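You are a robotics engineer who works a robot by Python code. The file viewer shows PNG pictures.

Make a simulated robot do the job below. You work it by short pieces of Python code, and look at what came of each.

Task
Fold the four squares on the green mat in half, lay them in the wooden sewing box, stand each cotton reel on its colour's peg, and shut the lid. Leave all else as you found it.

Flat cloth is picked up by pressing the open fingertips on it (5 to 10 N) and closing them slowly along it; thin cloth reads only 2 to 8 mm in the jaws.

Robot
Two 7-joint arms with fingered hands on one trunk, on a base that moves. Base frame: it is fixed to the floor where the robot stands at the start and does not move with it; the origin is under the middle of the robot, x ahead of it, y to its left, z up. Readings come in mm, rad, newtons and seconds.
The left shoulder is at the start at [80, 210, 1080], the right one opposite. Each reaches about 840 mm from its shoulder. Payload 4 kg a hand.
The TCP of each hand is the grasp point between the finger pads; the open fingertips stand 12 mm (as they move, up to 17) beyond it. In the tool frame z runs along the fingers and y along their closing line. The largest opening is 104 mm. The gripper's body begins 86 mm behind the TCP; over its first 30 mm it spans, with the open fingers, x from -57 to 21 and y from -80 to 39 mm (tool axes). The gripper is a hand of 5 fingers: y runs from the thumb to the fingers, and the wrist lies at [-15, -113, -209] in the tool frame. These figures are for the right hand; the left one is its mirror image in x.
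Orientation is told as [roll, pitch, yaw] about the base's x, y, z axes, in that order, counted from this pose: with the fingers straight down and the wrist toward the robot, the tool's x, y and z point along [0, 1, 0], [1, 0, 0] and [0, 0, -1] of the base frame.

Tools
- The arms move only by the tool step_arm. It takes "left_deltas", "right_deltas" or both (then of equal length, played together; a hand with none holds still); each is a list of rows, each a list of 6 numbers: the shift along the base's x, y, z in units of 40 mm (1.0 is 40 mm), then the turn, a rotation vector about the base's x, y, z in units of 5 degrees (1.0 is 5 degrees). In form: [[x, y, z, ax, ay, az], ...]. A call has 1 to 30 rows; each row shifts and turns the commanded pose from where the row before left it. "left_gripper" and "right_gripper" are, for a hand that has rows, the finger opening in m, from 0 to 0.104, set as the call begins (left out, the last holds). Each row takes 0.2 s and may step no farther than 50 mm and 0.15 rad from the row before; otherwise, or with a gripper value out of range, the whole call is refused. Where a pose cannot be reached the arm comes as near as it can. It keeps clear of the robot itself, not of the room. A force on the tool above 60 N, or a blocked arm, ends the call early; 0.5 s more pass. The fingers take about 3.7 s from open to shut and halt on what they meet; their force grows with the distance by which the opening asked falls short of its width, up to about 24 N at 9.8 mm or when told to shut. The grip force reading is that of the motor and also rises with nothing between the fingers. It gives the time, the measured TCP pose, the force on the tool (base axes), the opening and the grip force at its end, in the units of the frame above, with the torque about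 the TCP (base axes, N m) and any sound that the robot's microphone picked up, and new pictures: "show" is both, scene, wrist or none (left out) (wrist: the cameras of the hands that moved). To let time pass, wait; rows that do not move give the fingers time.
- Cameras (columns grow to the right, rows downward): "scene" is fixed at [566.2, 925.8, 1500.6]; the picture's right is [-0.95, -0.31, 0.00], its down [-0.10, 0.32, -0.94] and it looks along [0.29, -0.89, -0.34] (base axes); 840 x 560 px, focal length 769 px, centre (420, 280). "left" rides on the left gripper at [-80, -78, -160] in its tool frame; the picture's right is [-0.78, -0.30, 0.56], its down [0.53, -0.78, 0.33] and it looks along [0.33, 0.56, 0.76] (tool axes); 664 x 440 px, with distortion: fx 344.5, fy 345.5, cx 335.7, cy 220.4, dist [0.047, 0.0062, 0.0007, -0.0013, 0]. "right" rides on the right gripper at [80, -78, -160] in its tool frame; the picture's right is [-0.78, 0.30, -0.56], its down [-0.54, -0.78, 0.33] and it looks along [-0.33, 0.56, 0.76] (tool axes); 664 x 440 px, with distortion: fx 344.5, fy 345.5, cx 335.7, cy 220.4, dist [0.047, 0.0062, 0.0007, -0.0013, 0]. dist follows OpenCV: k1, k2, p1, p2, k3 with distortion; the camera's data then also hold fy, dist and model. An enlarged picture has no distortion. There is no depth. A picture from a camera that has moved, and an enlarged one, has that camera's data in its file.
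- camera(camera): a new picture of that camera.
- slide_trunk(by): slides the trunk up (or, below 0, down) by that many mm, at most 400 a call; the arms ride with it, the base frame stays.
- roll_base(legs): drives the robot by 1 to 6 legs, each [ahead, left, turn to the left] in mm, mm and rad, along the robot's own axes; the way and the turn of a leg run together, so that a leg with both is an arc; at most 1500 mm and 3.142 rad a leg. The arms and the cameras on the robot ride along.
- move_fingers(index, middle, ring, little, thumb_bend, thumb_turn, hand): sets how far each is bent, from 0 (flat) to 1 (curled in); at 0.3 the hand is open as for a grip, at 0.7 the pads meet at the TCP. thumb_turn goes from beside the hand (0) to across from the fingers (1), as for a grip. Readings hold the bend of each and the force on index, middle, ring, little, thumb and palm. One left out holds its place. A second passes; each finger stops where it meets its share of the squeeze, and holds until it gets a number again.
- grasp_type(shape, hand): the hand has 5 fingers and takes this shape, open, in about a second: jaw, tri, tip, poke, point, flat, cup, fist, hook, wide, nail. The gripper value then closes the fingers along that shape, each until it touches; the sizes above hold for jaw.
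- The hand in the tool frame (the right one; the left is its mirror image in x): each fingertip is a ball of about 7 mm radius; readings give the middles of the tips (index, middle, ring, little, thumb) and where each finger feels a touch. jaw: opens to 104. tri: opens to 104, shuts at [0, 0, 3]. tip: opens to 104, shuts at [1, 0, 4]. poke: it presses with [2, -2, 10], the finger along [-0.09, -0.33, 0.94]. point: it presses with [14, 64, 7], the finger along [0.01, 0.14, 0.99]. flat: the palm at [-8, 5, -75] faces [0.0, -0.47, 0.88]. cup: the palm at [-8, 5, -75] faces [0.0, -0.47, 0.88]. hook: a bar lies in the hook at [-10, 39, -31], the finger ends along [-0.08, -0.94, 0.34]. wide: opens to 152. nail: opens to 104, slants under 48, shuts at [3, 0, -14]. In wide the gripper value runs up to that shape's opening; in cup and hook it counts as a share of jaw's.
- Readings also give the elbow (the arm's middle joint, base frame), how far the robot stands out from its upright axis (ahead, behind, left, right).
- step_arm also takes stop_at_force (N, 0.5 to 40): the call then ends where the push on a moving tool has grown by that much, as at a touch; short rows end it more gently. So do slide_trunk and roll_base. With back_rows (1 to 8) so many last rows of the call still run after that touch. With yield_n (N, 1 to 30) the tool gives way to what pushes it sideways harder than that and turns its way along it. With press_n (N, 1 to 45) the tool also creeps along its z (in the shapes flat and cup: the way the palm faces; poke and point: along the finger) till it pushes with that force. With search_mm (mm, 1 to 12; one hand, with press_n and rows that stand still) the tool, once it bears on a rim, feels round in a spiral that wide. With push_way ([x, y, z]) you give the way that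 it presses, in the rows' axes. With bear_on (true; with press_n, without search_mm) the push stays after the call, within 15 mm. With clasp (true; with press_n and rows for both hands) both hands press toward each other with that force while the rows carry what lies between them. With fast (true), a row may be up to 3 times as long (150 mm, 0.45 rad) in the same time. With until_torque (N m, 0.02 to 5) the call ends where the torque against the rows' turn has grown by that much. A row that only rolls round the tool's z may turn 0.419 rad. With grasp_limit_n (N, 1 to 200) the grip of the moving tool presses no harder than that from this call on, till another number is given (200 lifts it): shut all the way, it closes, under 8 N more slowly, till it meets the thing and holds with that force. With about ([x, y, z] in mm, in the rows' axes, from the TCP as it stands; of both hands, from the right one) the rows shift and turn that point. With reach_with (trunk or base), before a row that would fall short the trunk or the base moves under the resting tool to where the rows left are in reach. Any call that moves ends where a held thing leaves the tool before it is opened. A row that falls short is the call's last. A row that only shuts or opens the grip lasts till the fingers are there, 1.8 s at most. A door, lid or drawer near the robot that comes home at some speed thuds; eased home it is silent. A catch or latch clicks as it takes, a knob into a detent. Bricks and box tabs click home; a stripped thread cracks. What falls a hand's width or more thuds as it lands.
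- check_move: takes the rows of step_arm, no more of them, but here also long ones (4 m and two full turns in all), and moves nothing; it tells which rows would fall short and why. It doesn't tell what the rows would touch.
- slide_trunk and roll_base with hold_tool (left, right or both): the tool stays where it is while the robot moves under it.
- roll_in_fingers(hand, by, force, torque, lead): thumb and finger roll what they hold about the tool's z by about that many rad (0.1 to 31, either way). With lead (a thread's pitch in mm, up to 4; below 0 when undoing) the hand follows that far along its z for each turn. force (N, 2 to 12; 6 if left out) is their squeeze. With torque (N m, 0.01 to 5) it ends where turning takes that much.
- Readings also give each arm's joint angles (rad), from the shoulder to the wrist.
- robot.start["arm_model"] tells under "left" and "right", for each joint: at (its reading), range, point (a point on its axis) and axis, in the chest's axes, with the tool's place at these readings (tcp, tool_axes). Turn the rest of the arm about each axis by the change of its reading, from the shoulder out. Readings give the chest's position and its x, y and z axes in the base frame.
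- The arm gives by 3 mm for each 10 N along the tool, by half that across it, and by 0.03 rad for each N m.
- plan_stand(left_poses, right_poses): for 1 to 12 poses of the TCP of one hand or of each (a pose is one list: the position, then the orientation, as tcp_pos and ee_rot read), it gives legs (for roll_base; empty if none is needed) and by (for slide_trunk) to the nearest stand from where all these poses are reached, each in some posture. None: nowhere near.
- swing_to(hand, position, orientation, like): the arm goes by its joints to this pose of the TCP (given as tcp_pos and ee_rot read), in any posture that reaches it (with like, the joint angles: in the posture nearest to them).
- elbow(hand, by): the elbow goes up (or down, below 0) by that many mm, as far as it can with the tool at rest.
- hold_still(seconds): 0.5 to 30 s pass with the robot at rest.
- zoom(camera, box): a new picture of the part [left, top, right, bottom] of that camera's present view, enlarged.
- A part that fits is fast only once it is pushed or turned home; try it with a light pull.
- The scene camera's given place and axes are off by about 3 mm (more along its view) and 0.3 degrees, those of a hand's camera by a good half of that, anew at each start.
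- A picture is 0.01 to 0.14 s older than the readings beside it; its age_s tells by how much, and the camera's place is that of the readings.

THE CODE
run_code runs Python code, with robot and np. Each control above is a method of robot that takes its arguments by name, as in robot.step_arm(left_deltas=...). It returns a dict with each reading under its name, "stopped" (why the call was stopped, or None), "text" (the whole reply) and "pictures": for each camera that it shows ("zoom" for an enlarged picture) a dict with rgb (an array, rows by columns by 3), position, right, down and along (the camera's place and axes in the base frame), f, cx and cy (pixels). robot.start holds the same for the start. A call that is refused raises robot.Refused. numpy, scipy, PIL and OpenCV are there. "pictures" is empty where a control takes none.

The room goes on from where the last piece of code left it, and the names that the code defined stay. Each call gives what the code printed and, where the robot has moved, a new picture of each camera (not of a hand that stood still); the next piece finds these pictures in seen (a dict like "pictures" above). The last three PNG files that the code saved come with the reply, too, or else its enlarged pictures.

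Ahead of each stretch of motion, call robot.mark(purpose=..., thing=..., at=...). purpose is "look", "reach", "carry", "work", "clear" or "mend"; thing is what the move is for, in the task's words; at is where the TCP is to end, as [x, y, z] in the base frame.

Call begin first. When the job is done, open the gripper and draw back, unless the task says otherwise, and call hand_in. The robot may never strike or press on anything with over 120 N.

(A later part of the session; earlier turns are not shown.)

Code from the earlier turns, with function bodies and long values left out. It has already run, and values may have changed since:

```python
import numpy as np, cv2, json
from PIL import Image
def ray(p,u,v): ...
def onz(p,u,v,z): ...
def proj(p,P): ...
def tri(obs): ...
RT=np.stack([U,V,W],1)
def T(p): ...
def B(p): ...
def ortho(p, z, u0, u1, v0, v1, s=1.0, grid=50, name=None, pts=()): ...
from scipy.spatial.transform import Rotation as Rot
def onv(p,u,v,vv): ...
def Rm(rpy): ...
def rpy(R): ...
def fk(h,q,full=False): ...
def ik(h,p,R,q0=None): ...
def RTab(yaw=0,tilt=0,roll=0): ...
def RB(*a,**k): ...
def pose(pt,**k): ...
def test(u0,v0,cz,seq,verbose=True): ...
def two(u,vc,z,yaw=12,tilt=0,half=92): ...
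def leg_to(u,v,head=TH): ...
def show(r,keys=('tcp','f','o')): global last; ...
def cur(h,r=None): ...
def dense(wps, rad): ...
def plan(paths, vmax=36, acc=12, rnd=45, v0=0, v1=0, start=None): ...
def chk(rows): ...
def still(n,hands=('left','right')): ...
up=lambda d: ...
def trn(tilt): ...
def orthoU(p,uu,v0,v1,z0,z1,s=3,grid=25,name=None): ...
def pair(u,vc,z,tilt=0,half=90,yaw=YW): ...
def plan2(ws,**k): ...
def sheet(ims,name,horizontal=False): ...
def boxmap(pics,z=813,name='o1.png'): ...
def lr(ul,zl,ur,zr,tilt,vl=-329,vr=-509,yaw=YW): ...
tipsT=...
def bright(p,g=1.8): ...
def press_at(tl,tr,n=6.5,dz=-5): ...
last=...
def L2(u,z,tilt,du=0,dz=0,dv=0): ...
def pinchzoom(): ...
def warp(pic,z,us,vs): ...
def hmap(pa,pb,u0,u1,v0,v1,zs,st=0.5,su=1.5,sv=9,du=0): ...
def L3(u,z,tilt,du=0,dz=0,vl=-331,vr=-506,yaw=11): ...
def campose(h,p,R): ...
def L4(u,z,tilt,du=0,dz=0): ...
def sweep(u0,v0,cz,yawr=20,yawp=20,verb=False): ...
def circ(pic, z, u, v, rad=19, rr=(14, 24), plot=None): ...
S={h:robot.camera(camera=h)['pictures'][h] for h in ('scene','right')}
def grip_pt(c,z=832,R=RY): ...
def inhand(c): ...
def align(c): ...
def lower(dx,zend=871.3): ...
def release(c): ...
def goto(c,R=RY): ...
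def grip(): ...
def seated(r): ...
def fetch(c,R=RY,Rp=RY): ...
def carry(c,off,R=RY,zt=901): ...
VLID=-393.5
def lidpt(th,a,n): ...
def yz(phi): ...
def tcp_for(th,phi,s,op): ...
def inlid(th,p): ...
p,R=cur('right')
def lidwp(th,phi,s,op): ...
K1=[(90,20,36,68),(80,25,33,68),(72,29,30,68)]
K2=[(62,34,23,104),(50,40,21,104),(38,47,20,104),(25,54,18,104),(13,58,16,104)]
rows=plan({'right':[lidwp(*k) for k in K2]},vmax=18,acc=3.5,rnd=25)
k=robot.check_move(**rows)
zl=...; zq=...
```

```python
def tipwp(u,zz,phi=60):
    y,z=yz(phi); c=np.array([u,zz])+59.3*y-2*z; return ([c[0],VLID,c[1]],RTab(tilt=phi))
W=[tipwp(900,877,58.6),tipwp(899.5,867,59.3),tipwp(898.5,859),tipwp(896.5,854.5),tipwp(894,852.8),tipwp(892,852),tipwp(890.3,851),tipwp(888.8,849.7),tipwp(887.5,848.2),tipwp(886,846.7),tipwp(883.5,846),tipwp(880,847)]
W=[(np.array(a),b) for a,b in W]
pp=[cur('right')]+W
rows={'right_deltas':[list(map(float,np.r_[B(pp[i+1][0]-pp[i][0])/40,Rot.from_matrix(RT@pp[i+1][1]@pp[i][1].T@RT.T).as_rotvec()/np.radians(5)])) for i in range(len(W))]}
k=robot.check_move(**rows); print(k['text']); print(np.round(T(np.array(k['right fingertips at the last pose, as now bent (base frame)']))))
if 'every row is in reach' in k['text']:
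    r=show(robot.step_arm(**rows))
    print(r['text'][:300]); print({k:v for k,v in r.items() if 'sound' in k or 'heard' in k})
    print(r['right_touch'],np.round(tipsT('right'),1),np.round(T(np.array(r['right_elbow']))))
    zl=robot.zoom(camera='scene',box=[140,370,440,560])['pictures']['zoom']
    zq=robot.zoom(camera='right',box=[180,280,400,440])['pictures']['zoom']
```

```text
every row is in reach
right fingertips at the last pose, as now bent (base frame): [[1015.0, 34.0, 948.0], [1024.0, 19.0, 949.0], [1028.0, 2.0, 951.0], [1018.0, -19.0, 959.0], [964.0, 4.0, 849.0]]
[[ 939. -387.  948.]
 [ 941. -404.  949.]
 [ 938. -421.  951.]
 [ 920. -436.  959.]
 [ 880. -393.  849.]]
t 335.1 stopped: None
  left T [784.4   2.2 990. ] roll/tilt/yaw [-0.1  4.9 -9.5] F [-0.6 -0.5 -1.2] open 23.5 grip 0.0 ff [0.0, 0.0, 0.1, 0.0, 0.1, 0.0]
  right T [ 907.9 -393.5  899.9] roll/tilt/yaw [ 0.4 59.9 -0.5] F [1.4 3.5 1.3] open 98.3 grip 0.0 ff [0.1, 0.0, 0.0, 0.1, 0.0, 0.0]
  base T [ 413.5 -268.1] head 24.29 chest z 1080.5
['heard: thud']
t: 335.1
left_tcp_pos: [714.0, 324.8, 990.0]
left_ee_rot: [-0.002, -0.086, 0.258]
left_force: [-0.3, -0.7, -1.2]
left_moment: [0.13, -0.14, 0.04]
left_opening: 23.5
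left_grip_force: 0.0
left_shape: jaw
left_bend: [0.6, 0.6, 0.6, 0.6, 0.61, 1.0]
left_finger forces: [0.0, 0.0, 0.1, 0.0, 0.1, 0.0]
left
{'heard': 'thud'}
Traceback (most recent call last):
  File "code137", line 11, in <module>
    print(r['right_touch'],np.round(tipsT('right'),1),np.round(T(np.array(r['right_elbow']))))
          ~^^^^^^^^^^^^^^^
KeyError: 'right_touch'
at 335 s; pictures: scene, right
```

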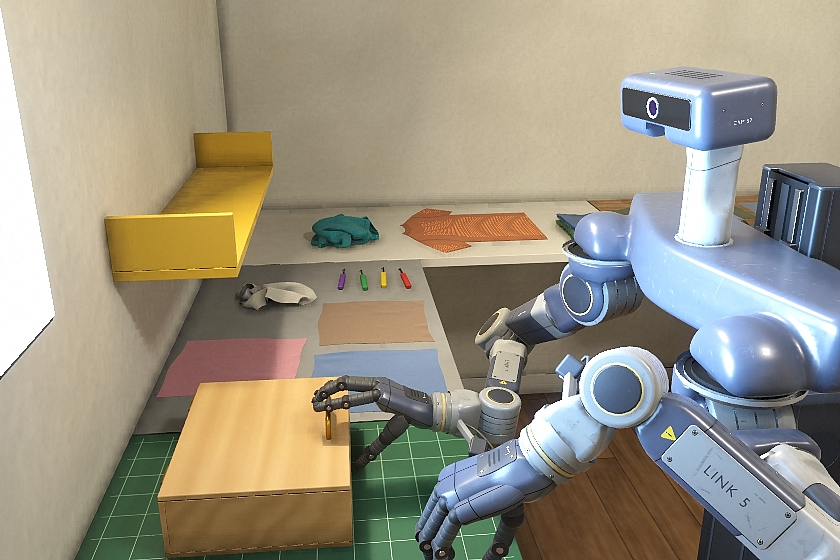

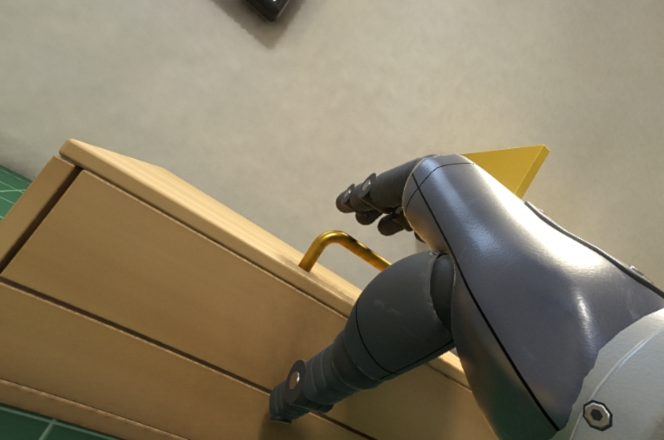

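```python
zq=robot.zoom(camera='right',box=[0,120,280,400])['pictures']['zoom']; Image.fromarray(bright(zq,1.3)['rgb']).save('a.png')
p,R=cur('right'); pl,Rl=cur('left')
robot.mark(purpose='clear',thing='lid of the sewing box',at=B([790,-420,1040]).tolist())
rows=plan({'right':[(p+[-22,0,35],RTab(tilt=55)),([790,-420,1040],RTab(yaw=5,tilt=25))],'left':[(pl,Rl),(pl,Rl)]},vmax=30,acc=10,rnd=25)
k=robot.check_move(**rows); print(k['text'][:80])
if 'every row is in reach' in k['text']:
    r=show(robot.step_arm(**rows,left_gripper=0.07))
    print(r.get('heard'))
zl=robot.zoom(camera='scene',box=[140,370,400,560])['pictures']['zoom']; Image.fromarray(zl['rgb']).save('b.png')
a=Image.fromarray(robot.start['pictures']['scene']['rgb']); b=Image.fromarray(robot.camera(camera='scene')['pictures']['scene']['rgb'])
sheet([a,b],'c.png',True)
for n,px,vv in (('side front bottom',(352,541),-263),('back bottom',(168,557),-263)): print(n,np.round(onv(S['scene'],*px,vv)))
```

```text
right hand would fall short: row 5, 6, 7, 8, 9, 10 (row 5: the arm would meet th
side front bottom [ 896. -263.  812.]
back bottom [1141. -263.  807.]
at 335 s; pictures: scene, a.png, b.png, c.png
```

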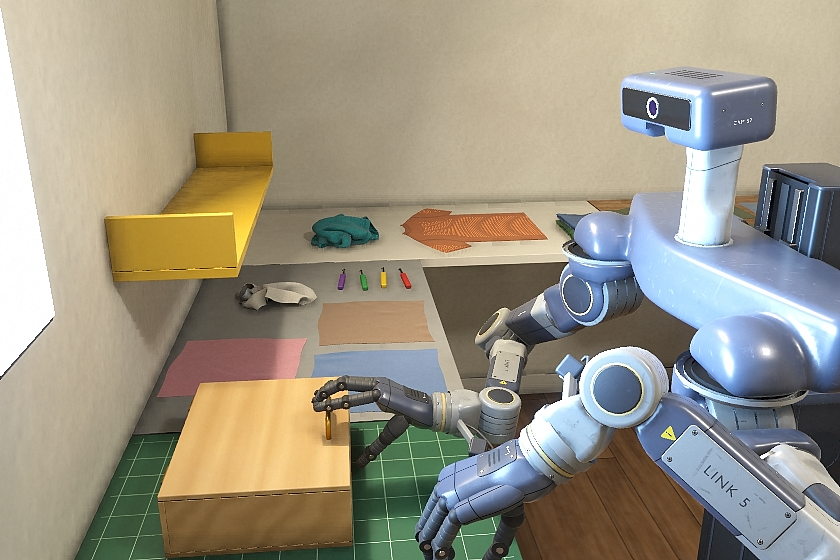

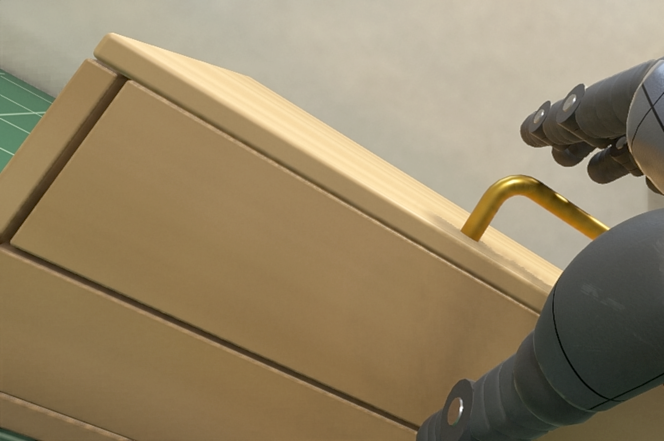

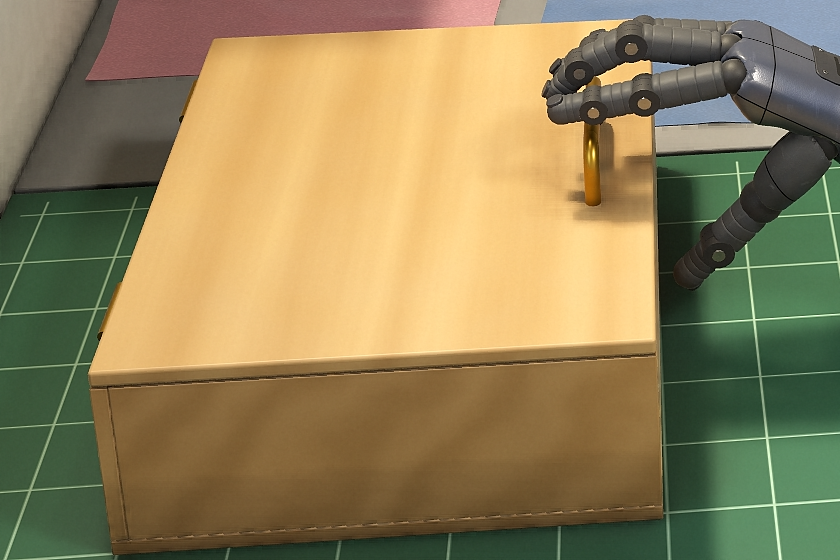

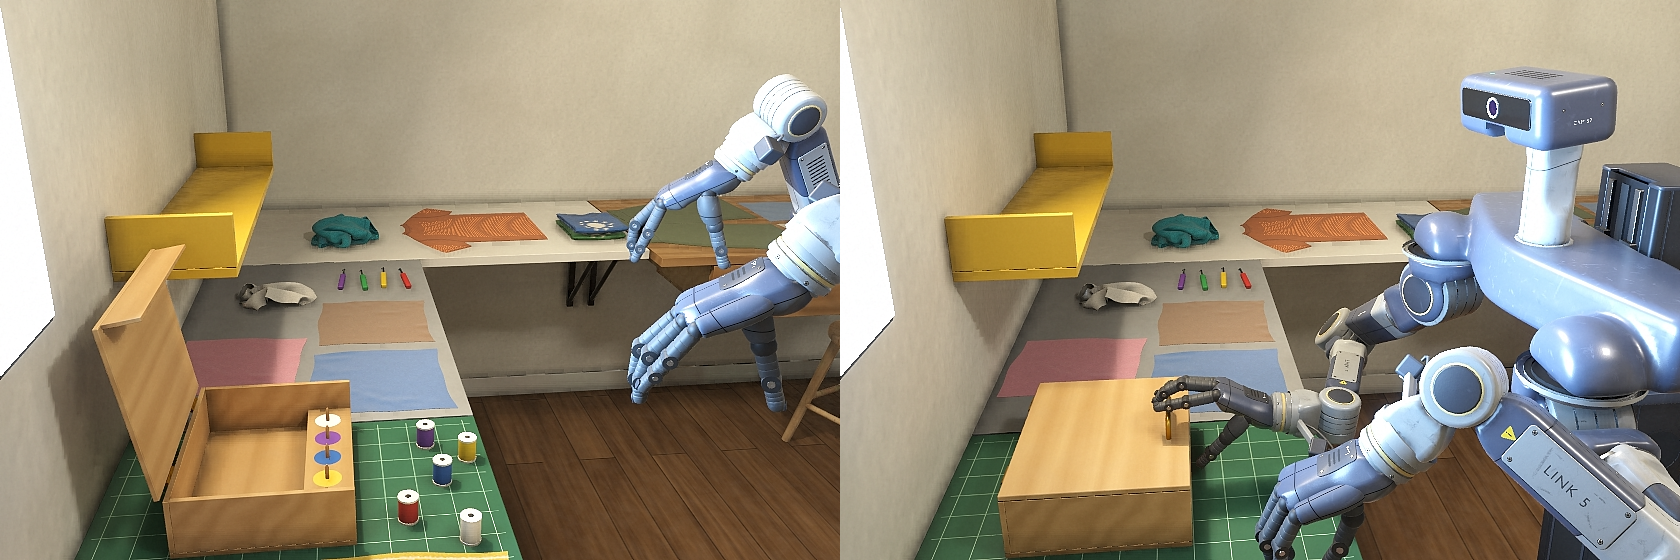

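```python
p,R=cur('right'); pl,Rl=cur('left')
robot.mark(purpose='clear',thing='lid of the sewing box',at=B([735,-396,985]).tolist())
rows=plan({'right':[([895,-396,985],RTab(tilt=42))],'left':[(pl,Rl)]},vmax=26,acc=9)
k=robot.check_move(**rows); print(k['text'][:200])
if 'every row is in reach' in k['text']:
    r=show(robot.step_arm(**rows,left_gripper=0.07)); print(r.get('heard'))
    r=show(robot.roll_base(legs=[[-160,0,0]])); print(r.get('heard'))
zl=robot.zoom(camera='scene',box=[140,370,400,560])['pictures']['zoom']; Image.fromarray(zl['rgb']).save('b.png')
```

```text
every row is in reach
left fingertips at the last pose, as now bent (base frame): [[735.0, 324.0, 988.0], [731.0, 341.0, 988.0], [726.0, 356.0, 992.0], [723.0, 372.0, 1004.0], [694.0, 320.0, 985.0]]
r
t 337.0 stopped: None
  left T [784.4   2.3 990. ] roll/tilt/yaw [-0.1  4.9 -9.5] F [-0.5 -0.9 -0.7] open 71.7 grip 0.1 ff [0.0, 0.1, 0.1, 0.1, 0.0, 0.0]
  right T [ 894.8 -396.   985.6] roll/tilt/yaw [-0.2 42.3  0.2] F [1.7 4.  2.2] open 98.3 grip 0.0 ff [0.1, 0.0, 0.1, 0.0, 0.1, 0.0]
  base T [ 413.5 -268.1] head 24.29 chest z 1081.8
None
t 339.0 stopped: None
  left T [629.5   0.3 989.9] roll/tilt/yaw [-0.1  4.9 -9.9] F [ 1.3 -0.4 -1. ] open 71.7 grip 0.0 ff [0.1, 0.0, 0.0, 0.1, 0.1, 0.0]
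  right T [ 737.4 -398.3  985.5] roll/tilt/yaw [-0.2 42.3 -0.1] F [2.3 1.6 0.9] open 98.3 grip 0.2 ff [0.1, 0.1, 0.1, 0.0, 0.1, 0.0]
  base T [ 254.  -272.7] head 24.06 chest z 1081.8
None
at 339 s; pictures: scene, right, left, b.png
```

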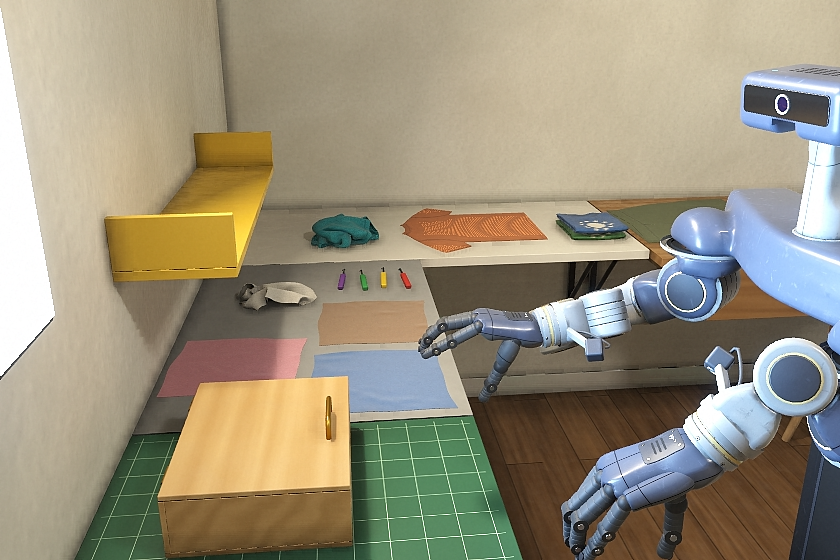

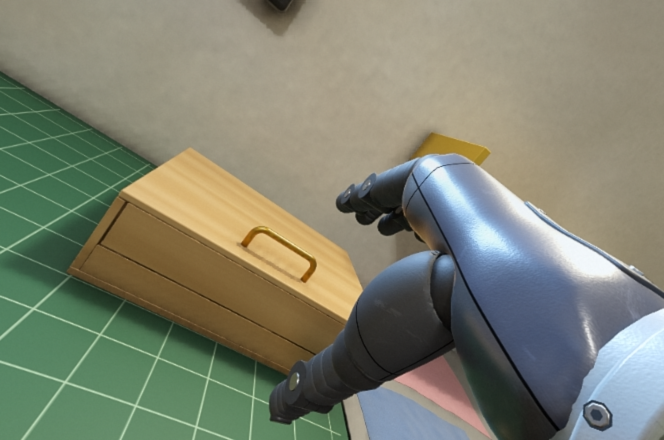

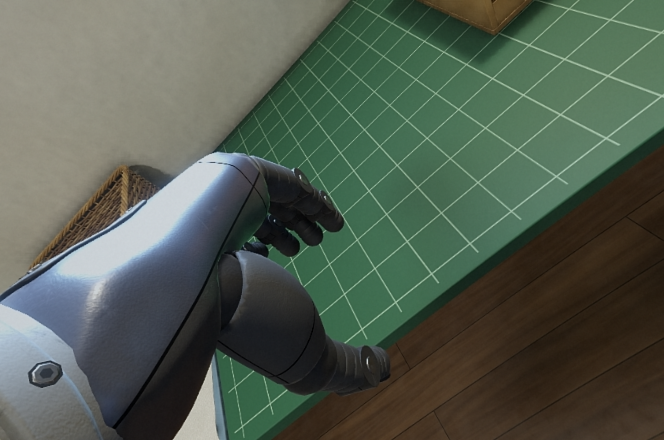

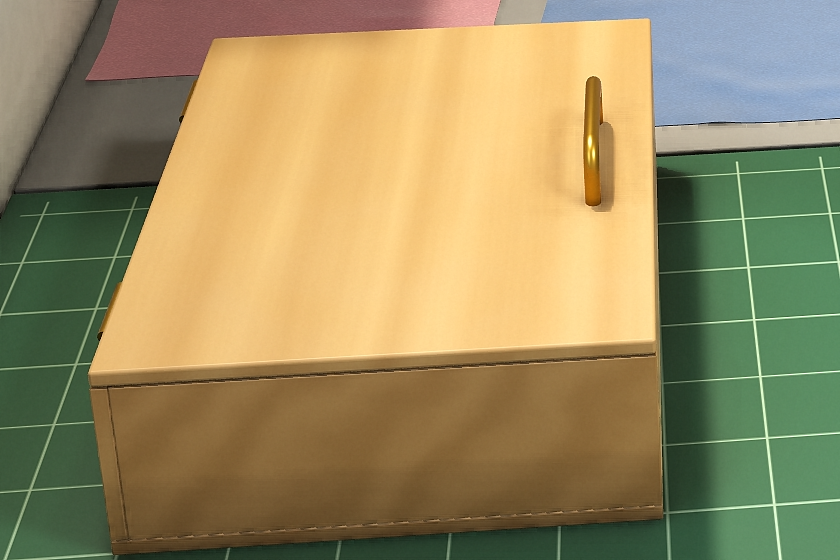

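Request:
hand_in()

```text
Handed in.
```

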